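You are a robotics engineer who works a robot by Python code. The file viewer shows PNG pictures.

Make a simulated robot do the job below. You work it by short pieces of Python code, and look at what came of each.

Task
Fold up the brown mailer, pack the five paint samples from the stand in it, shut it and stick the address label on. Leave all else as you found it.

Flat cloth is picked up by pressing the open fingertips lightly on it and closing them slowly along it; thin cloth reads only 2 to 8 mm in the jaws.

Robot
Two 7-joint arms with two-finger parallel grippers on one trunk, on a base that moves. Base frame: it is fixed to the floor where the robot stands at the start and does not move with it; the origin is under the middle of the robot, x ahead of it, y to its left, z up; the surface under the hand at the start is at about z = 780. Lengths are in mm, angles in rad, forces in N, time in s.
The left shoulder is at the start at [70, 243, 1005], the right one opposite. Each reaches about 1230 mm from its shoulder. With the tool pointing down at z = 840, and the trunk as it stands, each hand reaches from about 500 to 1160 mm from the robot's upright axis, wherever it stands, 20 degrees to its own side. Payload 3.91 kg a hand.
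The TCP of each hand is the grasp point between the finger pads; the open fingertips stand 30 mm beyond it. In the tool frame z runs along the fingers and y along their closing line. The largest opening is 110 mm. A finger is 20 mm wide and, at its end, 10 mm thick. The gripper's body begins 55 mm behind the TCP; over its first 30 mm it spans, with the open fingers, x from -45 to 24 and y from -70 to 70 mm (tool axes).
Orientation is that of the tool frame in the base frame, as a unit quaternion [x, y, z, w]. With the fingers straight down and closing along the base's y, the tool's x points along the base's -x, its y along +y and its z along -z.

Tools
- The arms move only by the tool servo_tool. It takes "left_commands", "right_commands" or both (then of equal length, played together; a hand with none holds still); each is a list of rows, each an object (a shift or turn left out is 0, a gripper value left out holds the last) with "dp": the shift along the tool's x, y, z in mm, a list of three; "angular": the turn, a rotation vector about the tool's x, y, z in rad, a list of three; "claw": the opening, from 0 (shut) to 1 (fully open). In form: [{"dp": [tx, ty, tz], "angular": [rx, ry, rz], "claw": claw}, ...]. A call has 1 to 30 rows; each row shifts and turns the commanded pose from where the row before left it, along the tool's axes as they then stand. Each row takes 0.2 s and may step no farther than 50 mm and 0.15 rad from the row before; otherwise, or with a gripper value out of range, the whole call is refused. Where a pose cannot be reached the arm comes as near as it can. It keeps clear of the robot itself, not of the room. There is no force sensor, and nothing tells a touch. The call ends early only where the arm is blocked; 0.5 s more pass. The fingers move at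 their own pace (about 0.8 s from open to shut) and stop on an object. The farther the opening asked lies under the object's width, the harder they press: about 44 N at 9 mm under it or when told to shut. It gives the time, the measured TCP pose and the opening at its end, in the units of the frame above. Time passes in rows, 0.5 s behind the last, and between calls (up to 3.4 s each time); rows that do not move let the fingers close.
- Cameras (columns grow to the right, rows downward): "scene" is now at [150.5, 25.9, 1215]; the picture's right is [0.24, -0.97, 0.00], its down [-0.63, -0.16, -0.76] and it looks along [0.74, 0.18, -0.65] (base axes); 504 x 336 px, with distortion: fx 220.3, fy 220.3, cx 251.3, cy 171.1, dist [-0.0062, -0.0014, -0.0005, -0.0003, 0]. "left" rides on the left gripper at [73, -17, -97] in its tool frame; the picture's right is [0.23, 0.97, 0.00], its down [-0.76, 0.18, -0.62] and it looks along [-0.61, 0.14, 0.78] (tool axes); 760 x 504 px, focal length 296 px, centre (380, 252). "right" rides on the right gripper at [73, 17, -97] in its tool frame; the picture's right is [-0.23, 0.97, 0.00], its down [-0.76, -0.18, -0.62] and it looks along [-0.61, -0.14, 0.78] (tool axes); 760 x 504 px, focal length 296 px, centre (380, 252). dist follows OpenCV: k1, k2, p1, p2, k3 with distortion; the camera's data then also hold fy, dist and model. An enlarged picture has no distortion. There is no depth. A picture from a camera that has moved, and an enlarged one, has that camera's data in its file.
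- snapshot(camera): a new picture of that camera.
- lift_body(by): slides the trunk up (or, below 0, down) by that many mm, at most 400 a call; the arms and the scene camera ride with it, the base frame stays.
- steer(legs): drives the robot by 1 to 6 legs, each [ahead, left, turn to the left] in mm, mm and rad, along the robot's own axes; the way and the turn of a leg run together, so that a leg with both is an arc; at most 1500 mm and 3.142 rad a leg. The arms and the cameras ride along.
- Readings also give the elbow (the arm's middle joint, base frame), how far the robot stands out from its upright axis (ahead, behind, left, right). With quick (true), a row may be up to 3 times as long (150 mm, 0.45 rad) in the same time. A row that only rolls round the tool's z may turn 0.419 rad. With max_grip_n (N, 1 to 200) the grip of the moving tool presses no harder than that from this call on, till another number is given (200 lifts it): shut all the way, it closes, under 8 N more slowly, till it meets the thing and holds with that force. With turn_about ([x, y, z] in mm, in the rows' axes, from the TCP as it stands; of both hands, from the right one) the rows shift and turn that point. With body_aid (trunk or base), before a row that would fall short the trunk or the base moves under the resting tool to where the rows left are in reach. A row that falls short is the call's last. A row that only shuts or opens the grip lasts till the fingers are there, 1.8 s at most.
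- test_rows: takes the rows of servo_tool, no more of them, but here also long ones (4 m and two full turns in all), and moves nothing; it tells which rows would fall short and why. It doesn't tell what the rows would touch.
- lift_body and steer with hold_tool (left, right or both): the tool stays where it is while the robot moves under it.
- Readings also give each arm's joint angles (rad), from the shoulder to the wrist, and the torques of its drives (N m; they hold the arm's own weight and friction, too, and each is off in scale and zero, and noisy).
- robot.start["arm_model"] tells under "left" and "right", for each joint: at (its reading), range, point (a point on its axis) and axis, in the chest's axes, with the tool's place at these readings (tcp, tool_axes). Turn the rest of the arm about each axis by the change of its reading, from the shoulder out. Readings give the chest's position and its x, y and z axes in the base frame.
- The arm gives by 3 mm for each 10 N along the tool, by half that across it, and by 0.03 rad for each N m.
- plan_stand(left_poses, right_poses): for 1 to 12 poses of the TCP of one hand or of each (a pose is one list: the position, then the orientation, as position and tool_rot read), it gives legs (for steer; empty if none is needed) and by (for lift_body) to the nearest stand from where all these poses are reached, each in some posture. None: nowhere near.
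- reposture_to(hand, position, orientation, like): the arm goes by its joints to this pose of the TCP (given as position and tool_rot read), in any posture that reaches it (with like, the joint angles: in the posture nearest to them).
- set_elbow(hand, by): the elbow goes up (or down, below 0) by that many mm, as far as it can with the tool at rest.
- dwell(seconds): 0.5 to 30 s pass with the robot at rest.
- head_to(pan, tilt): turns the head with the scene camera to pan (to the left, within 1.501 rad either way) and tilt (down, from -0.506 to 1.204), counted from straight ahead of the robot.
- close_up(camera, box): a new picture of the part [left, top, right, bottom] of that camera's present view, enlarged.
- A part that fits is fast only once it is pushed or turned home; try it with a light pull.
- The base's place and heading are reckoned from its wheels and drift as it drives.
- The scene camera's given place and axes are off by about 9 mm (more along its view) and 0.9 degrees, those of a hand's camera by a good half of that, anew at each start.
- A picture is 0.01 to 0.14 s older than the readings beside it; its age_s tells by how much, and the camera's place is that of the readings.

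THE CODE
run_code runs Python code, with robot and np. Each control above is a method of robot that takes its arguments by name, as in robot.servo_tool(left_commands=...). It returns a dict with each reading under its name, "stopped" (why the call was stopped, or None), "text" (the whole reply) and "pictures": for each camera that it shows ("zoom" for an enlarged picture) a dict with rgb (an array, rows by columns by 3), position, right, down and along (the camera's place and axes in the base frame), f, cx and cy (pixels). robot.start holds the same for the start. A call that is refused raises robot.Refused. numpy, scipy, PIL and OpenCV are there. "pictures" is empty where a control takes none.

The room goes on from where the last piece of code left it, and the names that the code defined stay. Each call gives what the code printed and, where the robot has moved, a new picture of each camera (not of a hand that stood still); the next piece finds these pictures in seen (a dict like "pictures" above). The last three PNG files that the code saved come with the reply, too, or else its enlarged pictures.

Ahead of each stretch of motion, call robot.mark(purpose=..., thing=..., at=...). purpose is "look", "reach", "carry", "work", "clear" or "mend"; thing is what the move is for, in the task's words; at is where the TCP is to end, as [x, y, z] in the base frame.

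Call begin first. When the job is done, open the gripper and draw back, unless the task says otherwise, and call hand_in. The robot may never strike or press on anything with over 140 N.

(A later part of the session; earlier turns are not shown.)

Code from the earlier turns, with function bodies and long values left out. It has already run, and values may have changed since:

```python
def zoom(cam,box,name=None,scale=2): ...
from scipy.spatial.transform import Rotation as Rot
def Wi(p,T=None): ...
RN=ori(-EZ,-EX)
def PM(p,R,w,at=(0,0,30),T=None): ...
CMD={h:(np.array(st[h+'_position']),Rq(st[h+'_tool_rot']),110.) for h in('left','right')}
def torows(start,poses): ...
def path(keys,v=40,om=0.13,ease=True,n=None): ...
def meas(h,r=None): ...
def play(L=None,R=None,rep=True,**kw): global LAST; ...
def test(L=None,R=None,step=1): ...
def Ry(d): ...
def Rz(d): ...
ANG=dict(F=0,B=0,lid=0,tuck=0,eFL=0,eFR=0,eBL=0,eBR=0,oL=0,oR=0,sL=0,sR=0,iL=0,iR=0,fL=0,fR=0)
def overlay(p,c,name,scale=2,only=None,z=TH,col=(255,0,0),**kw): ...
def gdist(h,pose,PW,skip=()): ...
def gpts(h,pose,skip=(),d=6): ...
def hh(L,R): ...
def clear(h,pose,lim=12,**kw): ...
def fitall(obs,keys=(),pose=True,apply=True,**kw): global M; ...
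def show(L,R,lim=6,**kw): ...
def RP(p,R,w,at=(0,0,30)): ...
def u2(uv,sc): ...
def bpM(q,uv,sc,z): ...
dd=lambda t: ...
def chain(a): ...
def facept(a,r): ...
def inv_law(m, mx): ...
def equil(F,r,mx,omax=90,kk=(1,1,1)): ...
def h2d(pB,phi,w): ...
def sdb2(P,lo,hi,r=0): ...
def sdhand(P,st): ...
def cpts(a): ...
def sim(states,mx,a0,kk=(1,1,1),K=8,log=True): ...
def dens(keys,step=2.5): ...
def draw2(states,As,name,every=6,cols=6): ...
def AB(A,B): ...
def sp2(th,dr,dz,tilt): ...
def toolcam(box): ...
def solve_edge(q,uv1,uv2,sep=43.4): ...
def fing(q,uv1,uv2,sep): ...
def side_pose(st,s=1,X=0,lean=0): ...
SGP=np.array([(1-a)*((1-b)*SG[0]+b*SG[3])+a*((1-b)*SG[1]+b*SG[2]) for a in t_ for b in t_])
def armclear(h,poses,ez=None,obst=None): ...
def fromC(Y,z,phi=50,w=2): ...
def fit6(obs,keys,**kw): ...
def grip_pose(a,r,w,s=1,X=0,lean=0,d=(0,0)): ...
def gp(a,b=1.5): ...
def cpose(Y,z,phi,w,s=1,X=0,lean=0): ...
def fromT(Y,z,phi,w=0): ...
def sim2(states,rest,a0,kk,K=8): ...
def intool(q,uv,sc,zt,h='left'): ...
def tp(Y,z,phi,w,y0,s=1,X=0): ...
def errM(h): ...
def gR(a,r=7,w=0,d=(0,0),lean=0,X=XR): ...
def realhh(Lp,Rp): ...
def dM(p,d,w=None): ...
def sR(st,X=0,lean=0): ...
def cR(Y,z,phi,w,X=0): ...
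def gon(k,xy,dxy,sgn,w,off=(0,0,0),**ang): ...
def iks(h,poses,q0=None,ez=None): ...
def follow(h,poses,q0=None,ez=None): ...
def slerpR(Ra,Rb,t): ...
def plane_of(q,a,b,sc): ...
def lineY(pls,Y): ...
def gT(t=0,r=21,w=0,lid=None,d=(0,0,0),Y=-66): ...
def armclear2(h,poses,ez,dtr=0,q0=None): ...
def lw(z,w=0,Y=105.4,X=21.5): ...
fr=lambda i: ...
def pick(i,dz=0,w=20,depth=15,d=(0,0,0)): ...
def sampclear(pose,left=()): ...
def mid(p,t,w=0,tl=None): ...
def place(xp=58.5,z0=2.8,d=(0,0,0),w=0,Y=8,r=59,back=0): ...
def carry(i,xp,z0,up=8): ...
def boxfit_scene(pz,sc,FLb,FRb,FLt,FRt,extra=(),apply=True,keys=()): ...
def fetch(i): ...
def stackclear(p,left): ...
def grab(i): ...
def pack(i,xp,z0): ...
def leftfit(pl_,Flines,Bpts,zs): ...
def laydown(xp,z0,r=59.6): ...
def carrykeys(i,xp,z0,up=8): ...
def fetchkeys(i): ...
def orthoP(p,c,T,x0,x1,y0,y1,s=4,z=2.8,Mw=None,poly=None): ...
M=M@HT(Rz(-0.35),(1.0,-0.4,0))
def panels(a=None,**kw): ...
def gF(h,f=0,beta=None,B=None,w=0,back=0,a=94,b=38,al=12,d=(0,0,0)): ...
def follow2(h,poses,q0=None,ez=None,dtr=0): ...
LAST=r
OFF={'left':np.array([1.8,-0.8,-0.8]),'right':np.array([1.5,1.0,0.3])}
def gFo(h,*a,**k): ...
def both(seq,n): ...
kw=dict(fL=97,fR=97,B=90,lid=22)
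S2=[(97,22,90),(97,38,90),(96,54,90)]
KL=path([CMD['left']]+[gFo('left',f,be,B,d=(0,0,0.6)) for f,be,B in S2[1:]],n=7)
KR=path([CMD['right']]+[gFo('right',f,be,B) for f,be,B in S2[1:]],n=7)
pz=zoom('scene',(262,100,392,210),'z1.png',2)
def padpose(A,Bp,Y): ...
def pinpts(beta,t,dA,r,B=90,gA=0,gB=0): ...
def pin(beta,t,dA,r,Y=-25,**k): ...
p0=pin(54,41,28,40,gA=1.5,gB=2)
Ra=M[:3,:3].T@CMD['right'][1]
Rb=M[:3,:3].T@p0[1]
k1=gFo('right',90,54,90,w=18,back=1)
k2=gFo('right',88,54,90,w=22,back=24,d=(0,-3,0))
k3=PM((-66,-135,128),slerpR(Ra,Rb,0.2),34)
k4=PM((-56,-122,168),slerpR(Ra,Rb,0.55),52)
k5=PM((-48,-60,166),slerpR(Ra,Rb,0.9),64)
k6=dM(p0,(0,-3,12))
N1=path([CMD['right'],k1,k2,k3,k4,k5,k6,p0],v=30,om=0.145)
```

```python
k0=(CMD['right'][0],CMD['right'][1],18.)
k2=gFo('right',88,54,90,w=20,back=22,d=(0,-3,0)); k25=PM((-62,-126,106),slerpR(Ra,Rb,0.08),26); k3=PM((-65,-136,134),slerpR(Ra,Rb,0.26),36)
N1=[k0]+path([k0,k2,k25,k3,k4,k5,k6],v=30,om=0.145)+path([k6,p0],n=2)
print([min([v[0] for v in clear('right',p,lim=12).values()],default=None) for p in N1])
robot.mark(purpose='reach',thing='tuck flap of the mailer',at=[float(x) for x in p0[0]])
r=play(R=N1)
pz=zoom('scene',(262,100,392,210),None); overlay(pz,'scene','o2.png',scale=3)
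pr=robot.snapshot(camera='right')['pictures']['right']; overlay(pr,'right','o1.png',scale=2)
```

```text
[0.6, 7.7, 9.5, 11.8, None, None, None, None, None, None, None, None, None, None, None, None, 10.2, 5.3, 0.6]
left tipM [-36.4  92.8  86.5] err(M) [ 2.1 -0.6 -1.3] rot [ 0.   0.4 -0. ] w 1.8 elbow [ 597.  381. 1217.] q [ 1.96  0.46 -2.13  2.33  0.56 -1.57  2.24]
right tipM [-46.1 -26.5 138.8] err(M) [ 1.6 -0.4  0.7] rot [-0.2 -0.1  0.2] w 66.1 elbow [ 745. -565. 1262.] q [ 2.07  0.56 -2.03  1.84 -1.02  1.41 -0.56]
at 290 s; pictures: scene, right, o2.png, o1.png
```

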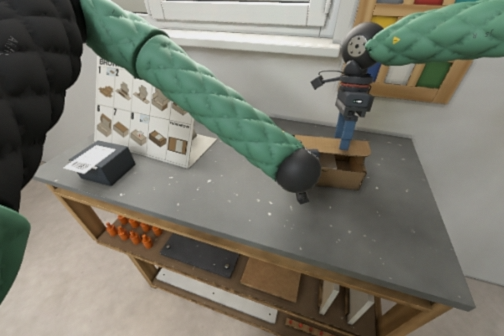

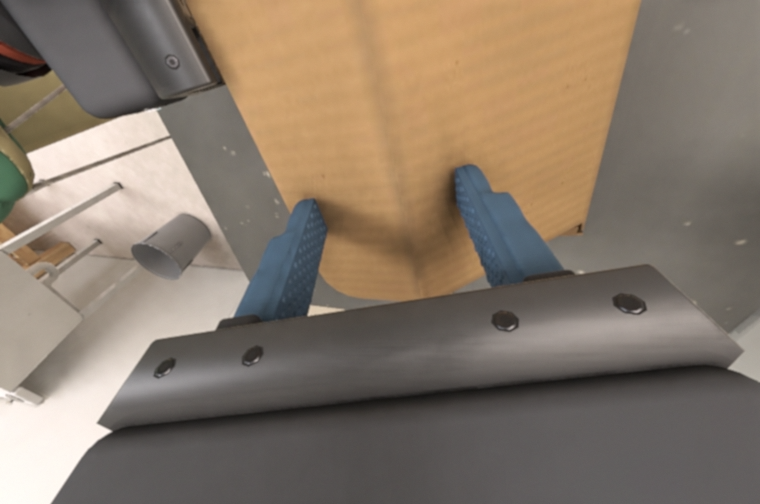

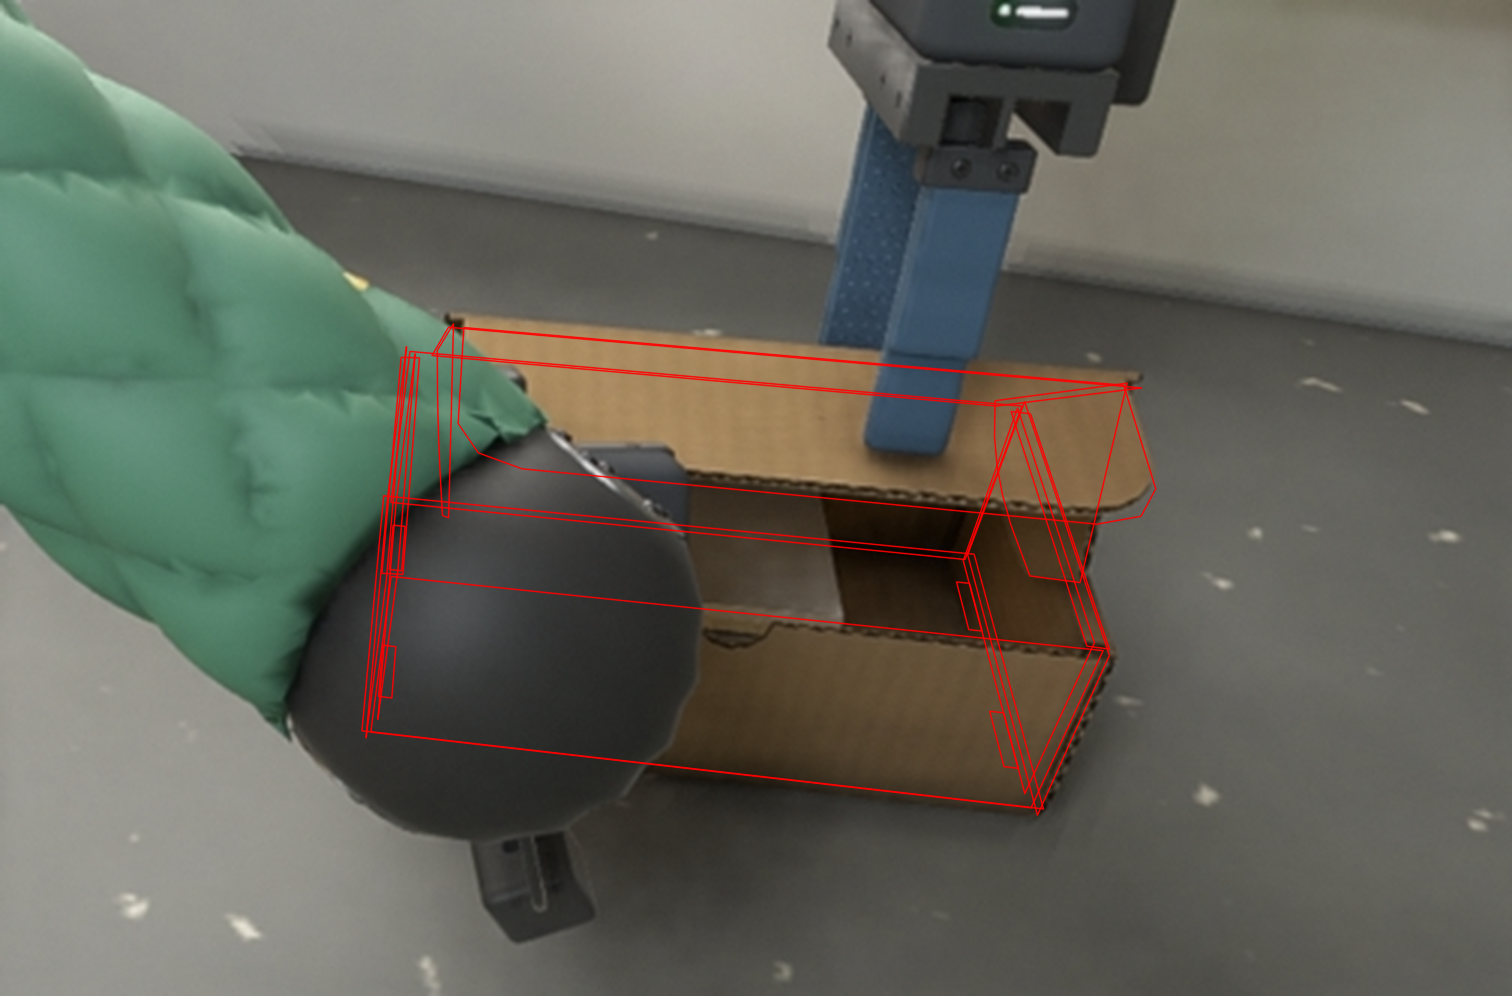

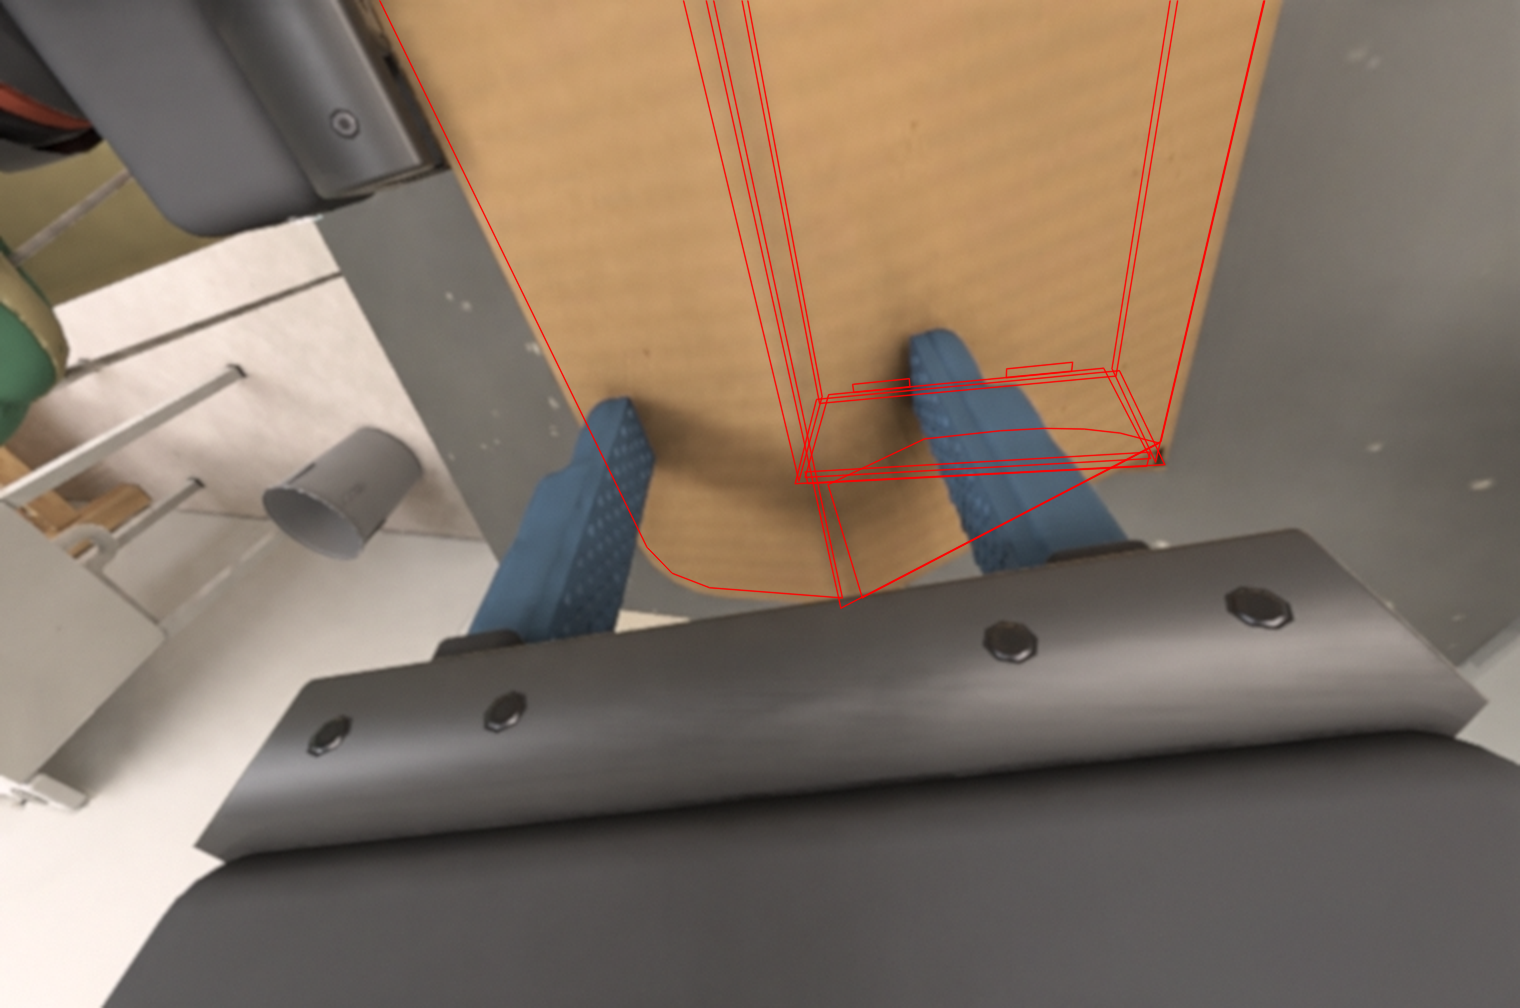

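```python
k0=(CMD['left'][0],CMD['left'][1],18.)
k2=gFo('left',88,54,90,w=20,back=22,d=(0,3,0)); Rk=M[:3,:3].T@k2[1]
k3=PM((-72,135,103),Rk,22); k4=PM((-112,178,108),Ry(-4)@Rk,22)
O1=[k0]+path([k0,k2,k3,k4],v=32)
print([min([v[0] for v in clear('left',p,lim=12).values()],default=None) for p in O1],[gdist('left',p,SGP)[0] for p in O1],[round(gpts('left',p)[:,2].min()) for p in O1])
robot.mark(purpose='clear',thing='lid side flap of the mailer',at=[float(x) for x in k4[0]])
r=play(L=O1)
pz=zoom('scene',(262,100,392,210),None); overlay(pz,'scene','o2.png',scale=3,fL=88)
pl=robot.snapshot(camera='left')['pictures']['left']; overlay(pl,'left','o1.png',scale=2,fL=88)
```

```text
[4.3, 3.5, 9.9, None, None, None, None] [278.1, 279.2, 277.6, 258.9, 243.9, 233.6, 230.9] [833, 838, 843, 847, 845, 843, 841]
left tipM [-97.6 165.9 106.1] err(M) [ 14.8 -12.   -1.2] rot [-0.2  1.5 -0.3] w 21.7 elbow [ 542.  428. 1243.] q [ 2.05  0.58 -2.24  2.52  0.46 -1.61  2.17]
right tipM [-46.3 -26.2 139.3] err(M) [ 1.3 -0.1  1.2] rot [-0.1 -0.  -0. ] w 66.1 elbow [ 746. -568. 1259.] q [ 2.07  0.56 -2.03  1.84 -1.03  1.41 -0.56]
at 292 s; pictures: scene, left, o2.png, o1.png
```

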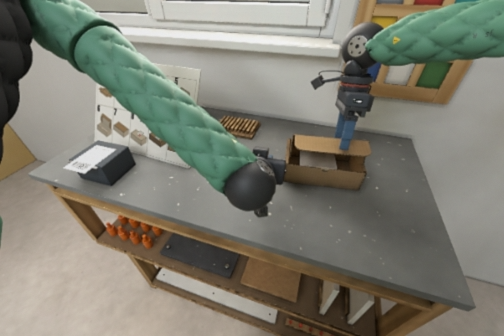

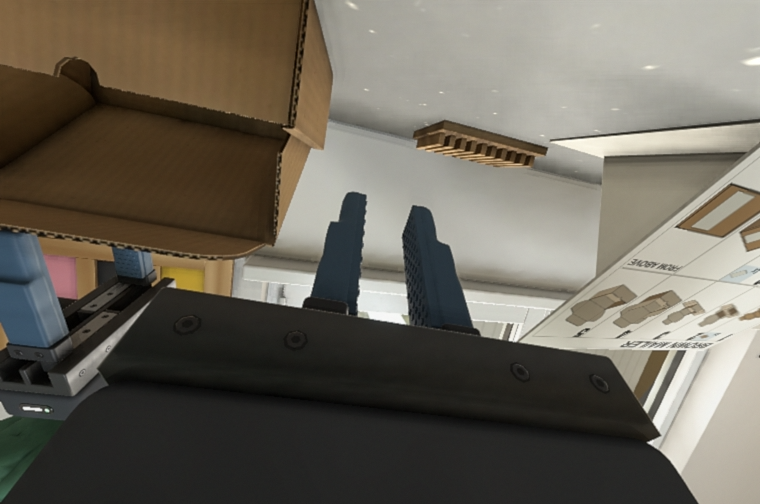

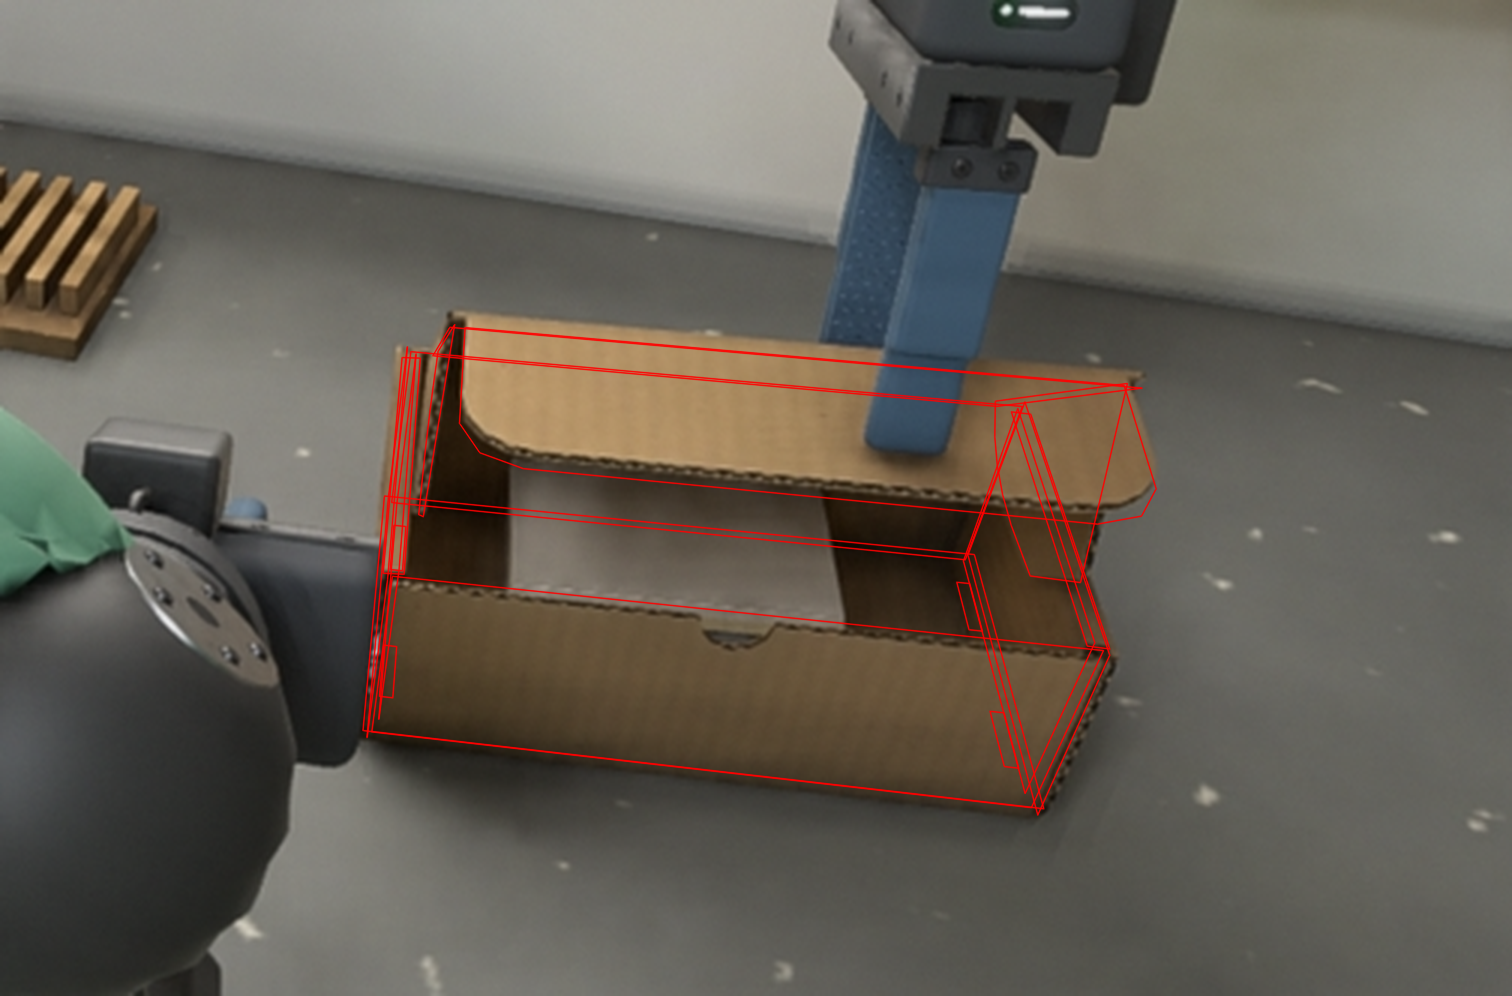

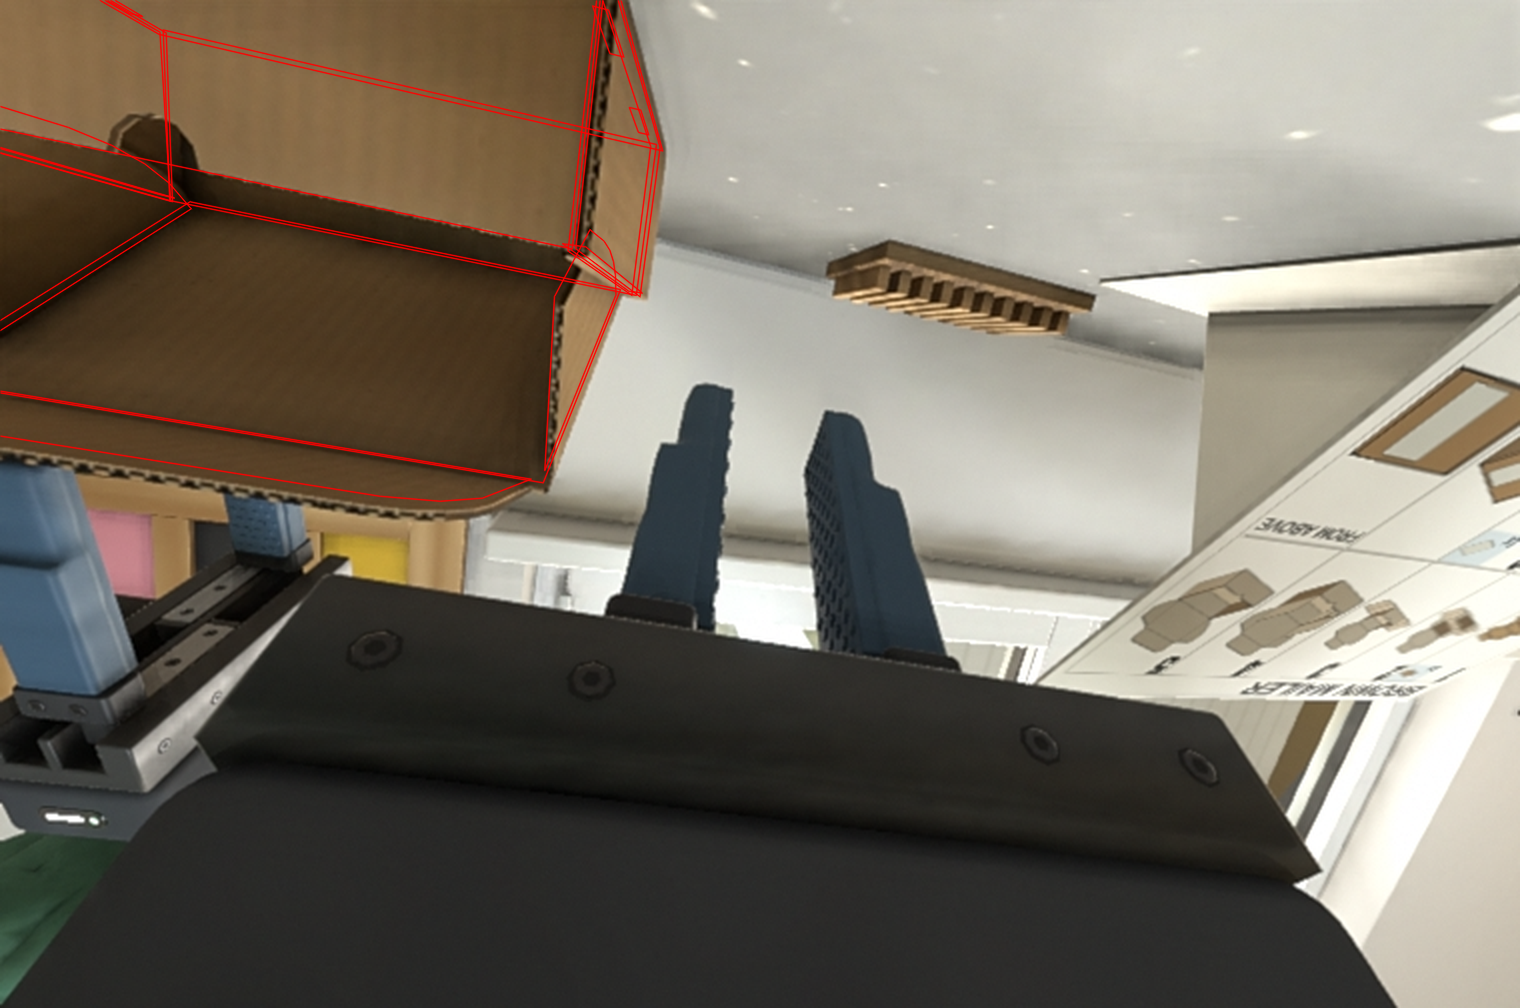

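```python
print(LAST['text'][:400])
t=robot.test_rows(left_commands=[{'dp':[0,0,0]}]); print(t['text'])
ANG.update(fL=88)
ST=[(54,65,28,38),(55,90,28,36),(56.5,108,28,34),(60,110,28,34)]
Q1=path([CMD['right']]+[pin(*s) for s in ST],v=10,om=0.11)
Lm=meas('left')
for s in ST+[(66,107,28,34),(70,103,28,33)]:
    p=pin(*s); kw=dict(lid=s[0],tuck=s[1]); T=panels(**kw)['tuck'][0]
    print(s,'w',round(p[2],1),'tip',(T@np.array([326,0,0,1]))[[0,2]].round(1),clear('right',p,lim=10,**kw),realhh(Lm,p))
test(None,Q1)
```

```text
t: 292.4
left_position: [729.2, 48.6, 898.8]
left_tool_rot: [-0.102, 0.837, 0.08, 0.531]
left_width: 21.7
left_joint angles: [2.054, 0.579, -2.236, 2.525, 0.464, -1.611, 2.169]
left_joint torques: [53.55, -2.1, 6.48, -1.33, -0.88, -0.55, 0.25]
left_elbow: [542.5, 428.5, 1242.9]
left hand out of reach, approached as far as the arm can: row 6 (row 6: joint 4 at its end (1 is at the shoulder); short 
every row is in reach
(54, 65, 28, 38) w 57.4 tip [-93.2 116.7] {'lid': (-0.6, 'f+'), 'tuck': (0.7, 'f-')} 138.6
(55, 90, 28, 36) w 47.6 tip [-76.3  93.7] {'lid': (-0.2, 'f+'), 'tuck': (1.5, 'f-')} 123.3
(56.5, 108, 28, 34) w 39.0 tip [-59.4  81.5] {'lid': (-0.0, 'f+'), 'tuck': (1.9, 'f-')} 103.1
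(60, 110, 28, 34) w 38.2 tip [-57.8  73.3] {'lid': (0.1, 'f+'), 'tuck': (2.0, 'f-')} 88.6
(66, 107, 28, 34) w 39.4 tip [-60.7  60.7] {'lid': (0.2, 'f+'), 'tuck': (2.1, 'f-')} 71.7
(70, 103, 28, 33) w 40.4 tip [-64.1  52.3] {'F': (5.5, 'f-'), 'lid': (0.2, 'f+'), 'tuck': (1.5, 'f-')} 65.0
n 9 step 1 every row is in reach
at 292 s; pictures: scene
```

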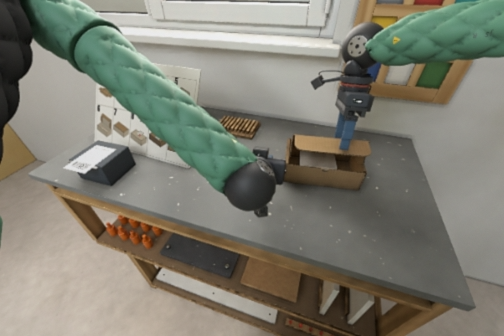

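```python
print(LAST['text'][300:700])
P,Rm,w=meas('left'); CMD['left']=(P-M[:3,:3]@np.array([1.8,-0.9,-1.0]),Rm,22.)
from scipy.optimize import brentq
Q1=[]
for k,wv in enumerate([62.5,58.5,54.5,50.5,46.5,42.5,38.5]):
    u=(k+1)/7; be=54+3*u**2; rr=40-6*u
    tt=brentq(lambda t:pin(be,t,28,rr)[2]-wv,20,130); p=pin(be,tt,28,rr); Q1.append((p[0],p[1],wv)); print(round(be,1),round(tt,1),wv)
Q1.append(pin(60,109.5,28,34)); Q1[-1]=(Q1[-1][0],Q1[-1][1],38.5)
print([round(float(np.linalg.norm(r_['angular'])),3) for r_ in torows(CMD['right'],Q1)])
```

```text
h, approached as far as the arm can: row 6 (row 6: joint 4 at its end (1 is at the shoulder); short by 5.0 mm and 0.0 rad)
right_position: [864.3, -112.4, 948.6]
right_tool_rot: [0.597, 0.795, -0.086, -0.063]
right_width: 66.1
right_joint angles: [2.07, 0.557, -2.028, 1.841, -1.026, 1.412, -0.557]
right_joint torques: [29.39, -5.19, 13.8, 1.46, 0.04, 0.35, -0.7]
right_elbow: [745.5, -567.6, 1259.0
54.1 48.7 62.5
54.2 62.0 58.5
54.6 73.2 54.5
55.0 83.1 50.5
55.5 92.3 46.5
56.2 100.9 42.5
57.0 109.2 38.5
[0.085, 0.137, 0.115, 0.104, 0.097, 0.092, 0.089, 0.055]
at 292 s; pictures: none, as the robot has not moved
```

```python
robot.mark(purpose='work',thing='tuck flap of the mailer',at=[float(x) for x in Q1[-1][0]])
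r=play(R=Q1)
kw=dict(lid=60,tuck=109.5)
pz=zoom('scene',(262,110,392,210),None); overlay(pz,'scene','o2.png',scale=3,**kw)
pl=zoom('left',(100,40,380,280),None); overlay(pl,'left','o1.png',scale=2,**kw)
```

```text
left tipM [-97.9 165.5 106. ] err(M) [ 1.5 -1.2 -1.1] rot [0. 0. 0.] w 21.7 elbow [ 545.  430. 1244.] q [ 2.05  0.58 -2.24  2.52  0.46 -1.61  2.17]
right tipM [-38.6 -25.5 112.1] err(M) [-0.3  0.5  1.1] rot [-0.1 -0.3  0. ] w 38.1 elbow [ 717. -601. 1292.] q [ 2.18  0.61 -2.17  2.22 -1.92  1.05  0.04]
at 294 s; pictures: scene, right, o2.png, o1.png
```

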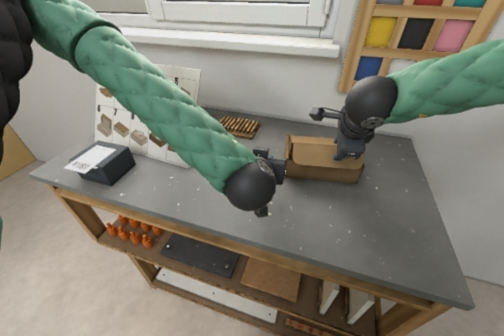

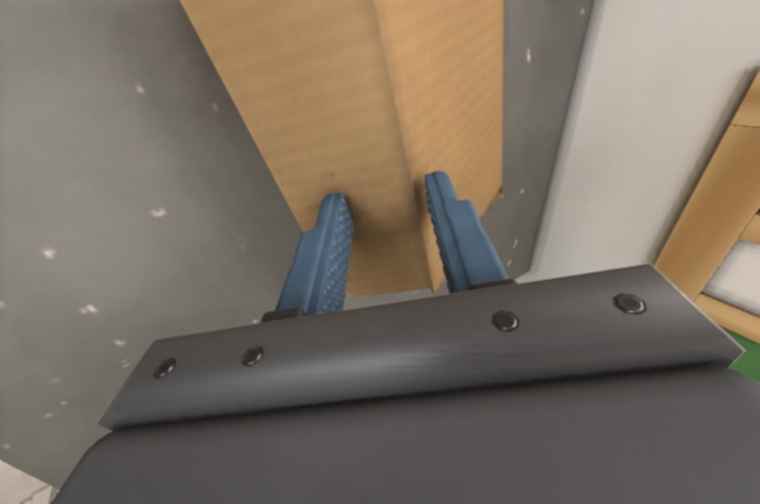

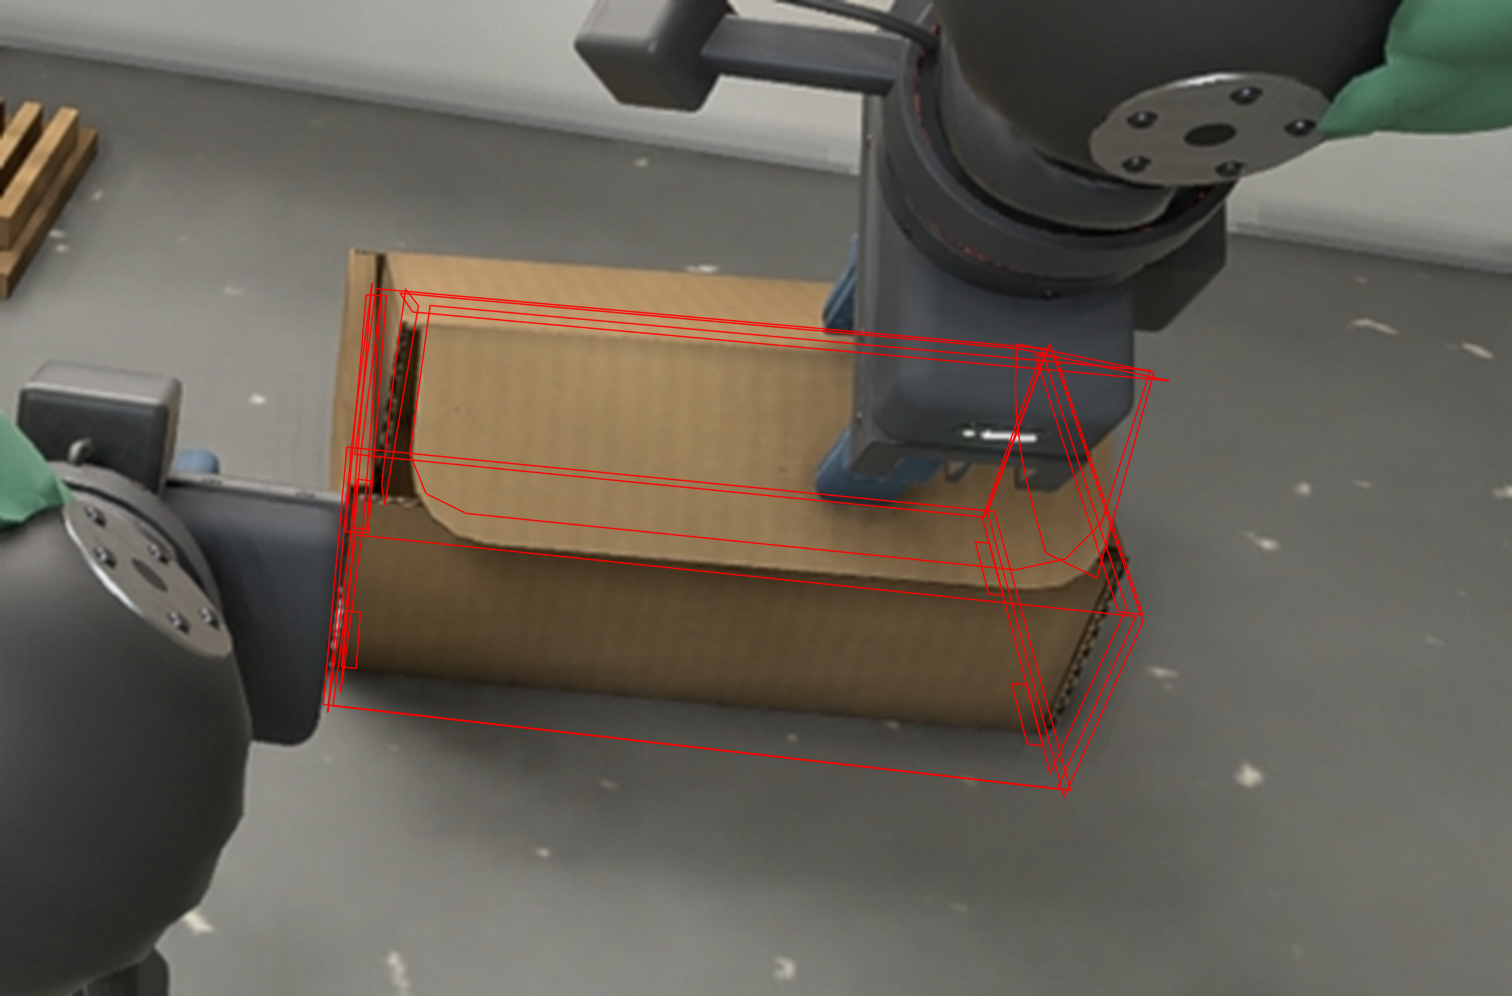

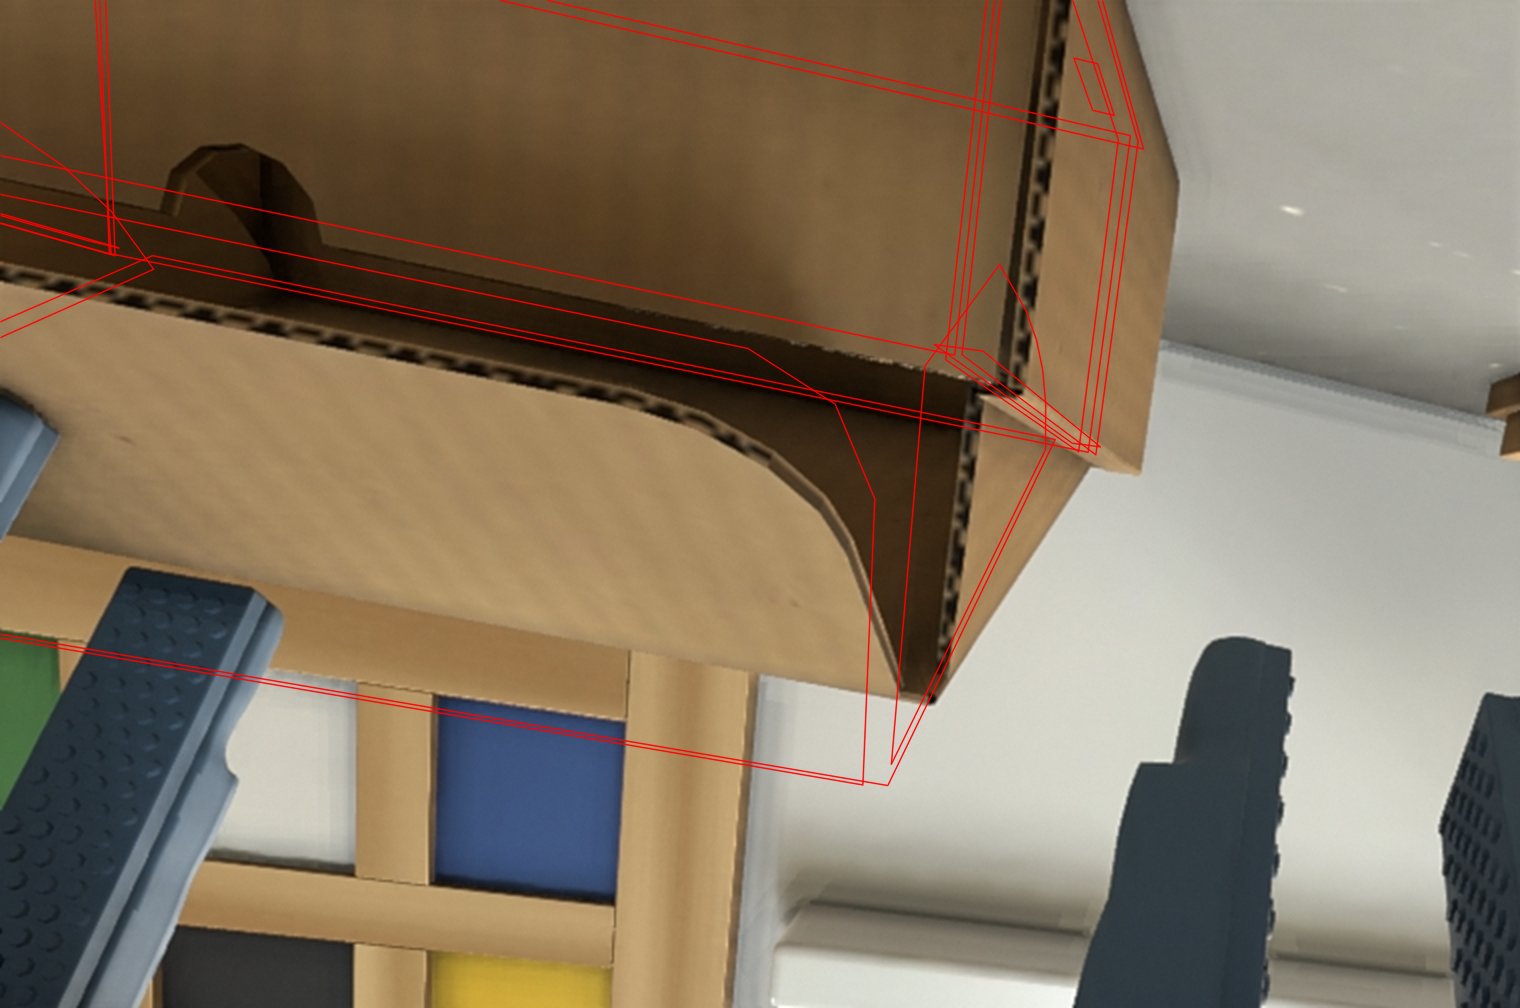

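```python
obs=[(pz,'scene','base',(-68,-109.7,0),(1052,732),3),(pz,'scene','oR',(-68,-176.5,0),(1128,556),3),(pz,'scene','oL',(68,176.5,0),(350,250),3),
(pl,'left','oL',(-68,176.5,0),(1023,396),2),(pl,'left','oL',(68,176.5,0),(1141,470),2),(pl,'left','base',(68,109.7,0),(1179,183),2),(pl,'left','lid',(264,97.5,1.4),(931,699),2),(pz,'scene','lid',(264,97.5,1.4),(405,323),3),
(pl,'left','tuck',(326,72,1.4),(625,398),2),(pz,'scene','tuck',(326,72,1.4),(490,545),3),(pz,'scene','tuck',(326,-72,1.4),(1030,590),3),(pl,'left','lid',(136,98,1.4),(1092,466),2)]
Mprev=M.copy()
fitall(obs,keys=('lid','tuck','B'),apply=True,lid=63,tuck=70)
print(ANG)
overlay(pz,'scene','o2.png',scale=3); overlay(pl,'left','o1.png',scale=2); overlay(seen['right'],'right','o3.png',scale=2)
P,Rm,w=meas('right')
for sg in(1,-1):
    p=Wi(P+Rm@np.array([0,sg*w/2,30])); P_=panels()
    print(p.round(1),'lid frame',(np.linalg.inv(P_['lid'][0])@np.r_[p,1]).round(1),'tuck frame',(np.linalg.inv(P_['tuck'][0])@np.r_[p,1]).round(1))
```

```text
shift [25.06  3.24  2.  ] {'lid': 66.0, 'tuck': 58.7, 'B': 91.1} res [-0.5  0.2 -0.1 -0.2 -0.3 -1.  -0.3 -1.7 -0.3 -0.2  0.6 -2.5 -0.6 -0.3 -0.4  0.1 -0.2 -0.3 -2.1 -0.5  0.2 -0.4 -0.5 -1.4]
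M [918.5 -66.1] 18.21
{'F': 89, 'B': 91.14108399225013, 'lid': 65.97049156459974, 'tuck': 58.6963124231835, 'eFL': 90, 'eFR': 88.57456772247374, 'eBL': 90, 'eBR': 83.20286766364896, 'oL': 90, 'oR': 90, 'sL': 86, 'sR': 88, 'iL': 94, 'iR': 92, 'fL': 88, 'fR': 88}
[-48.6 -27.1 122.2] lid frame [259.8 -27.1  -3.1   1. ] tuck frame [258.  -27.1   2.7   1. ]
[-80.7 -26.  101.9] lid frame [281.5 -26.   28.2   1. ] tuck frame [296.  -26.    0.4   1. ]
at 294 s; pictures: o2.png, o1.png, o3.png
```

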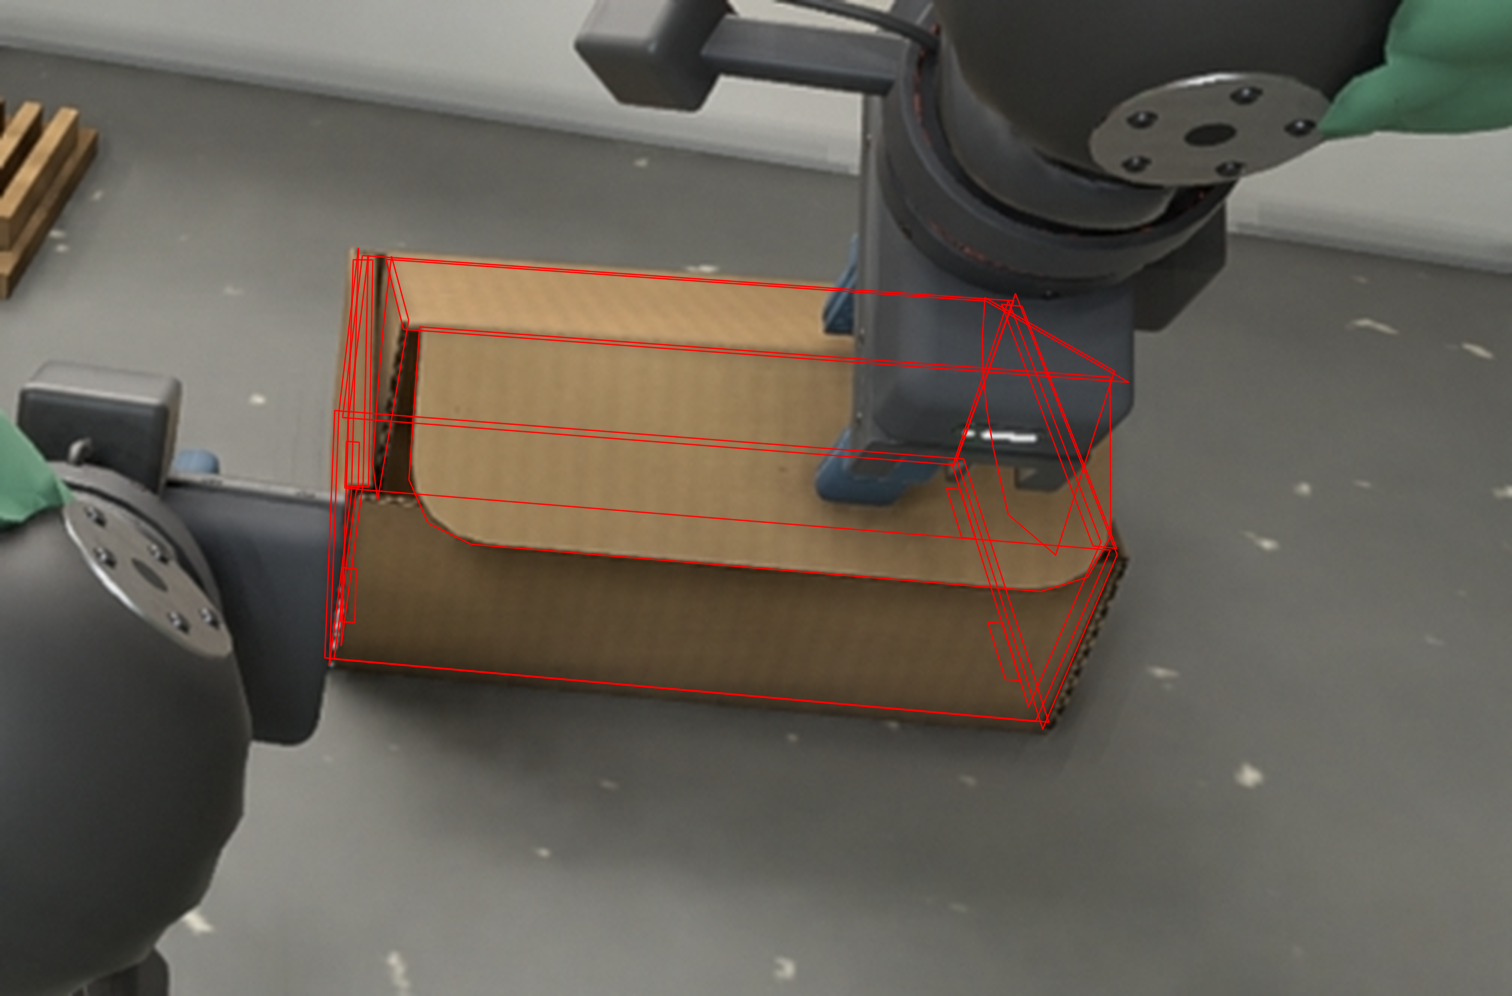

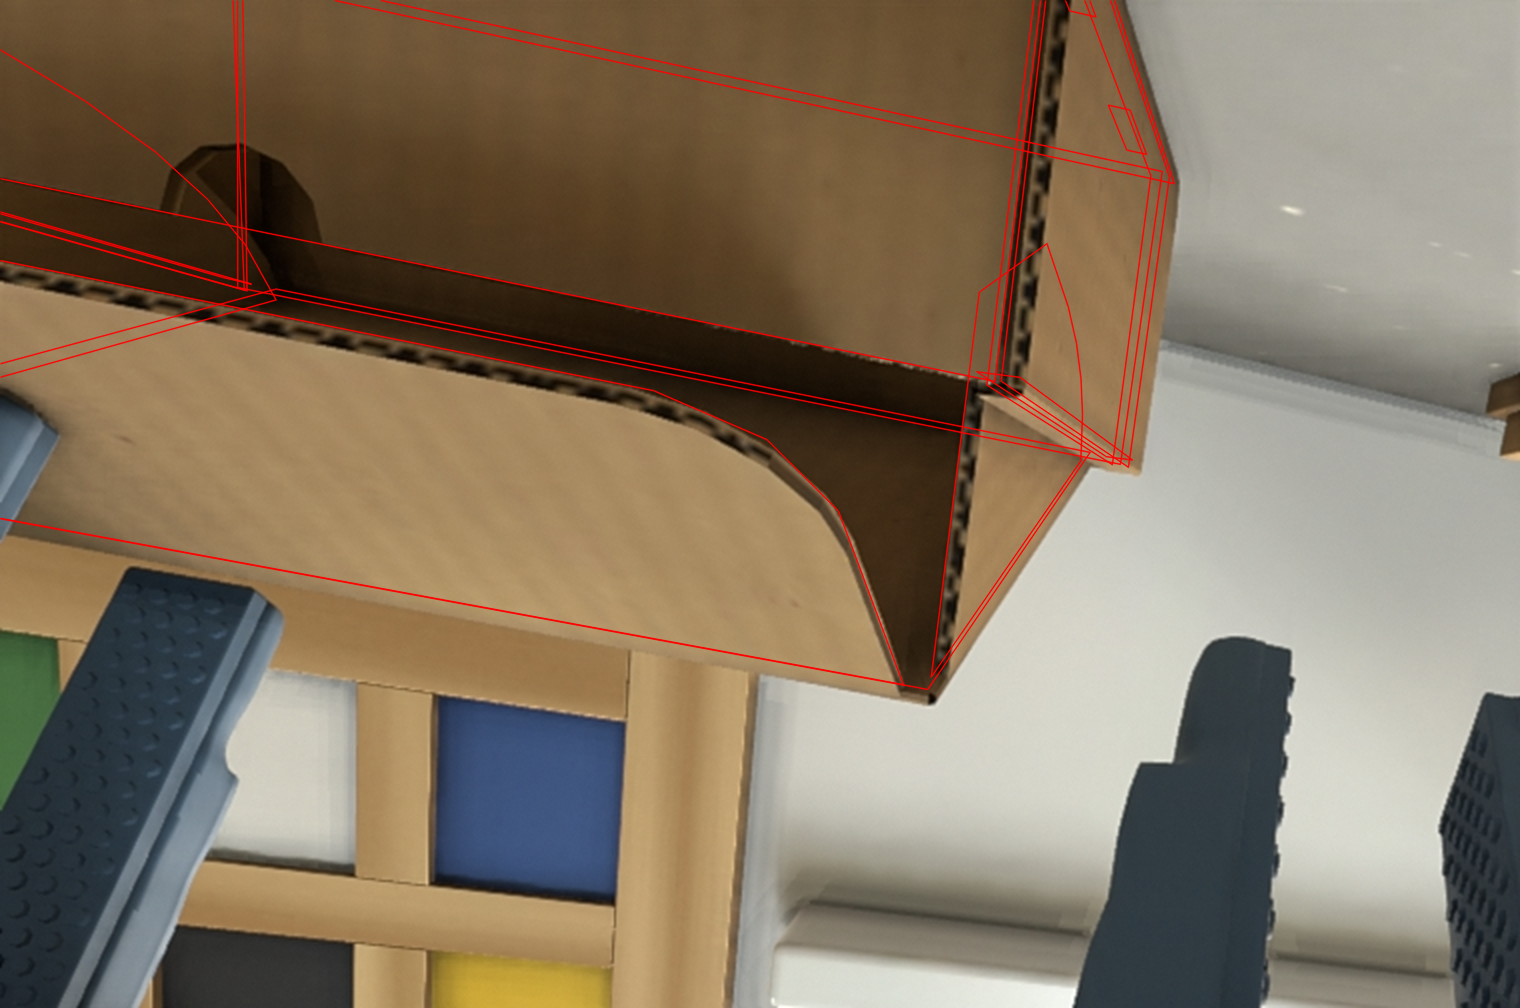

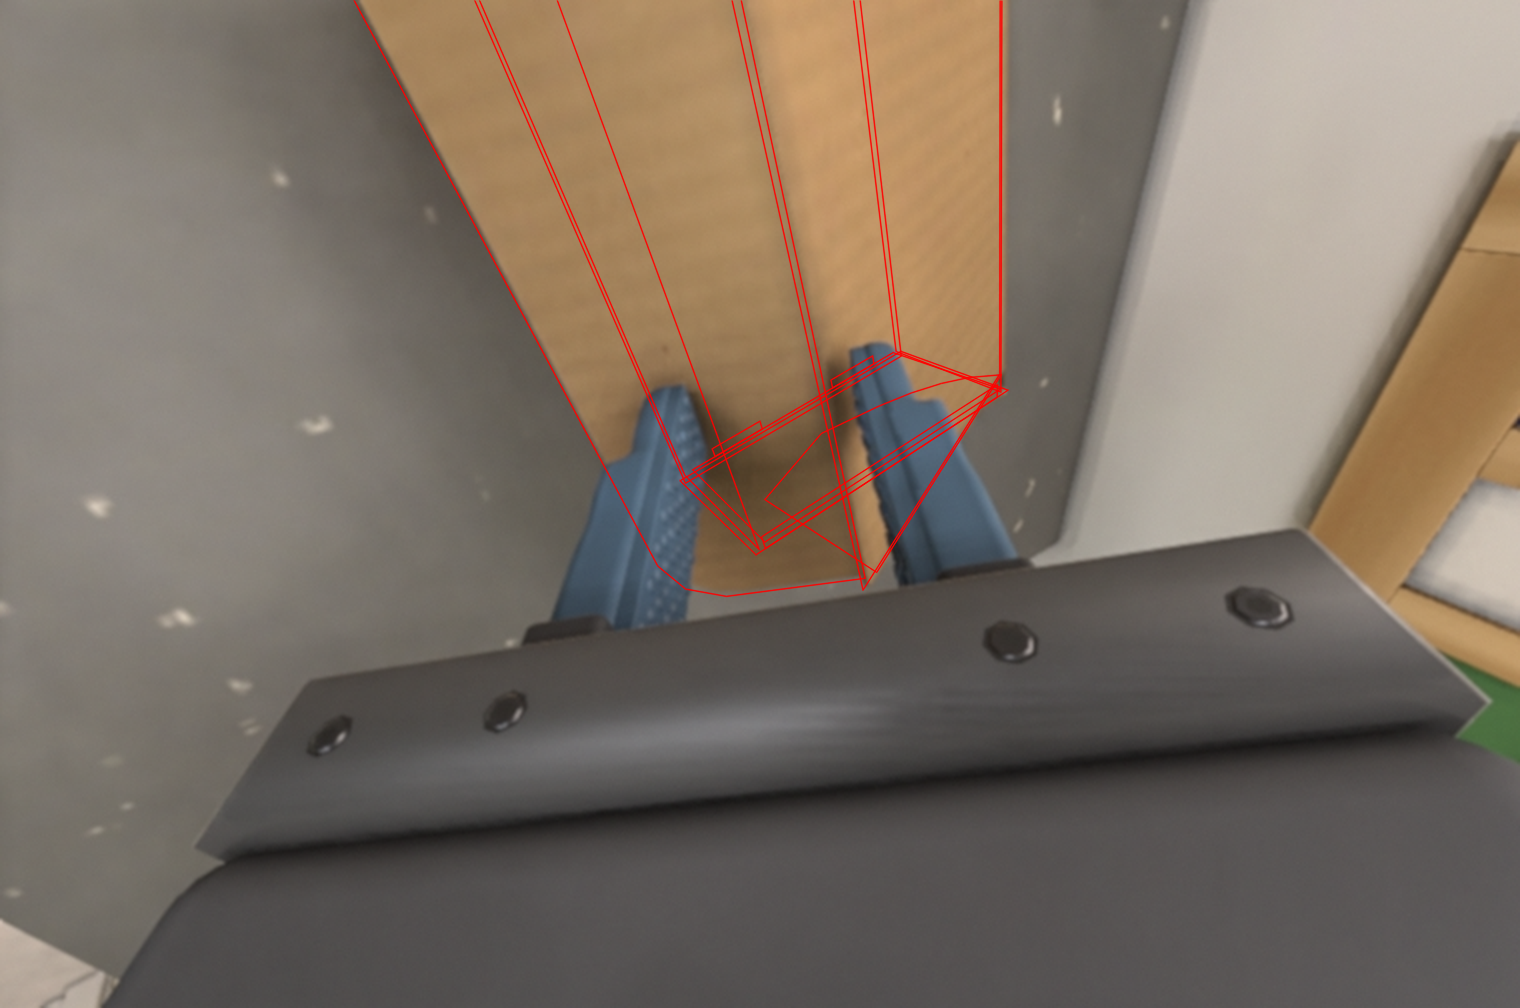

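```python
Mcur=M.copy()
def bs(X,Y=0,z=52,lean=-8,w=80,T=None): return PM(np.array([X,Y,z])-np.array([1.5,-0.8,-1.0]),Ry(-lean)@RN,w,T=Mcur if T is None else T)
Ra=Mcur[:3,:3].T@CMD['left'][1]; Rb=Ry(8)@RN
print(Wi(CMD['left'][0]+30*CMD['left'][1][:,2]))
ks=[CMD['left'],PM((-55,165,122),slerpR(Ra,Rb,0.25),32),PM((35,135,128),slerpR(Ra,Rb,0.62),55),PM((88,62,108),slerpR(Ra,Rb,0.93),76),bs(90,8,78),bs(84,0,52)]
U1=path(ks,v=42,om=0.14)
Rm_=meas('right')
for p in U1: print(Wi(p[0]+30*p[1][:,2]).round(0),round(p[2]),clear('left',p,lim=16),realhh(p,Rm_),gdist('left',p,SGP)[0])
print(np.round(follow2('left',U1)[[0,4,-1]],2)); test(U1,None)
for lean in (-8,-14):
    e=bs(78.5,0,52,lean,T=Mprev); M=Mprev.copy(); pe=pin(57,109,30,32,gA=5); pe2=pin(70,103,30,32); print(lean,realhh(e,pe),hh(e,pe),realhh(e,pe2),clear('left',e,lim=25,lid=57,B=90,tuck=109)); M=Mcur.copy()
```

```text
[-118.63441381  167.76428813  107.11319058]
[-102.  169.  112.] 25 {} 70.1 227.3
[-75. 169. 119.] 29 {} 44.1 216.1
[-49. 163. 123.] 33 {} 32.7 209.4
[-24. 155. 125.] 40 {} 26.1 200.0
[  2. 147. 128.] 47 {} 19.6 194.4
[ 28. 138. 128.] 53 {} 31.0 193.9
[ 52. 124. 126.] 60 {} 23.4 200.2
[ 73.  99. 119.] 67 {} 53.8 223.8
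[ 86.  69. 110.] 74 {} 65.5 253.9
[91. 34. 97.] 78 {} 64.9 290.2
[87.  5. 71.] 80 {'B': (11.0, 'f+'), 'lid': (11.5, 'f+')} 66.0 322.0
[82.  1. 53.] 80 {'B': (5.9, 'f+'), 'lid': (9.1, 'f+')} 59.0 326.6
[[   2.08    0.62   -2.22    2.48    0.56   -1.49    2.11    0.   1249.45]
 [   2.14    0.62   -2.13    2.08    1.33   -1.13    1.59    0.   1277.07]
 [   1.85    0.28   -2.01    1.38    2.05   -1.35    1.08    0.   1179.63]]
n 12 step 1 every row is in reach
-8 19.2 (18.9, 'cam') 40.0 {'B': (-0.7, 'f+'), 'lid': (2.1, 'f+')}
-14 35.5 (35.4, 'cam') 53.5 {'B': (-0.1, 'f+'), 'lid': (3.7, 'f+')}
at 294 s; pictures: scene
```

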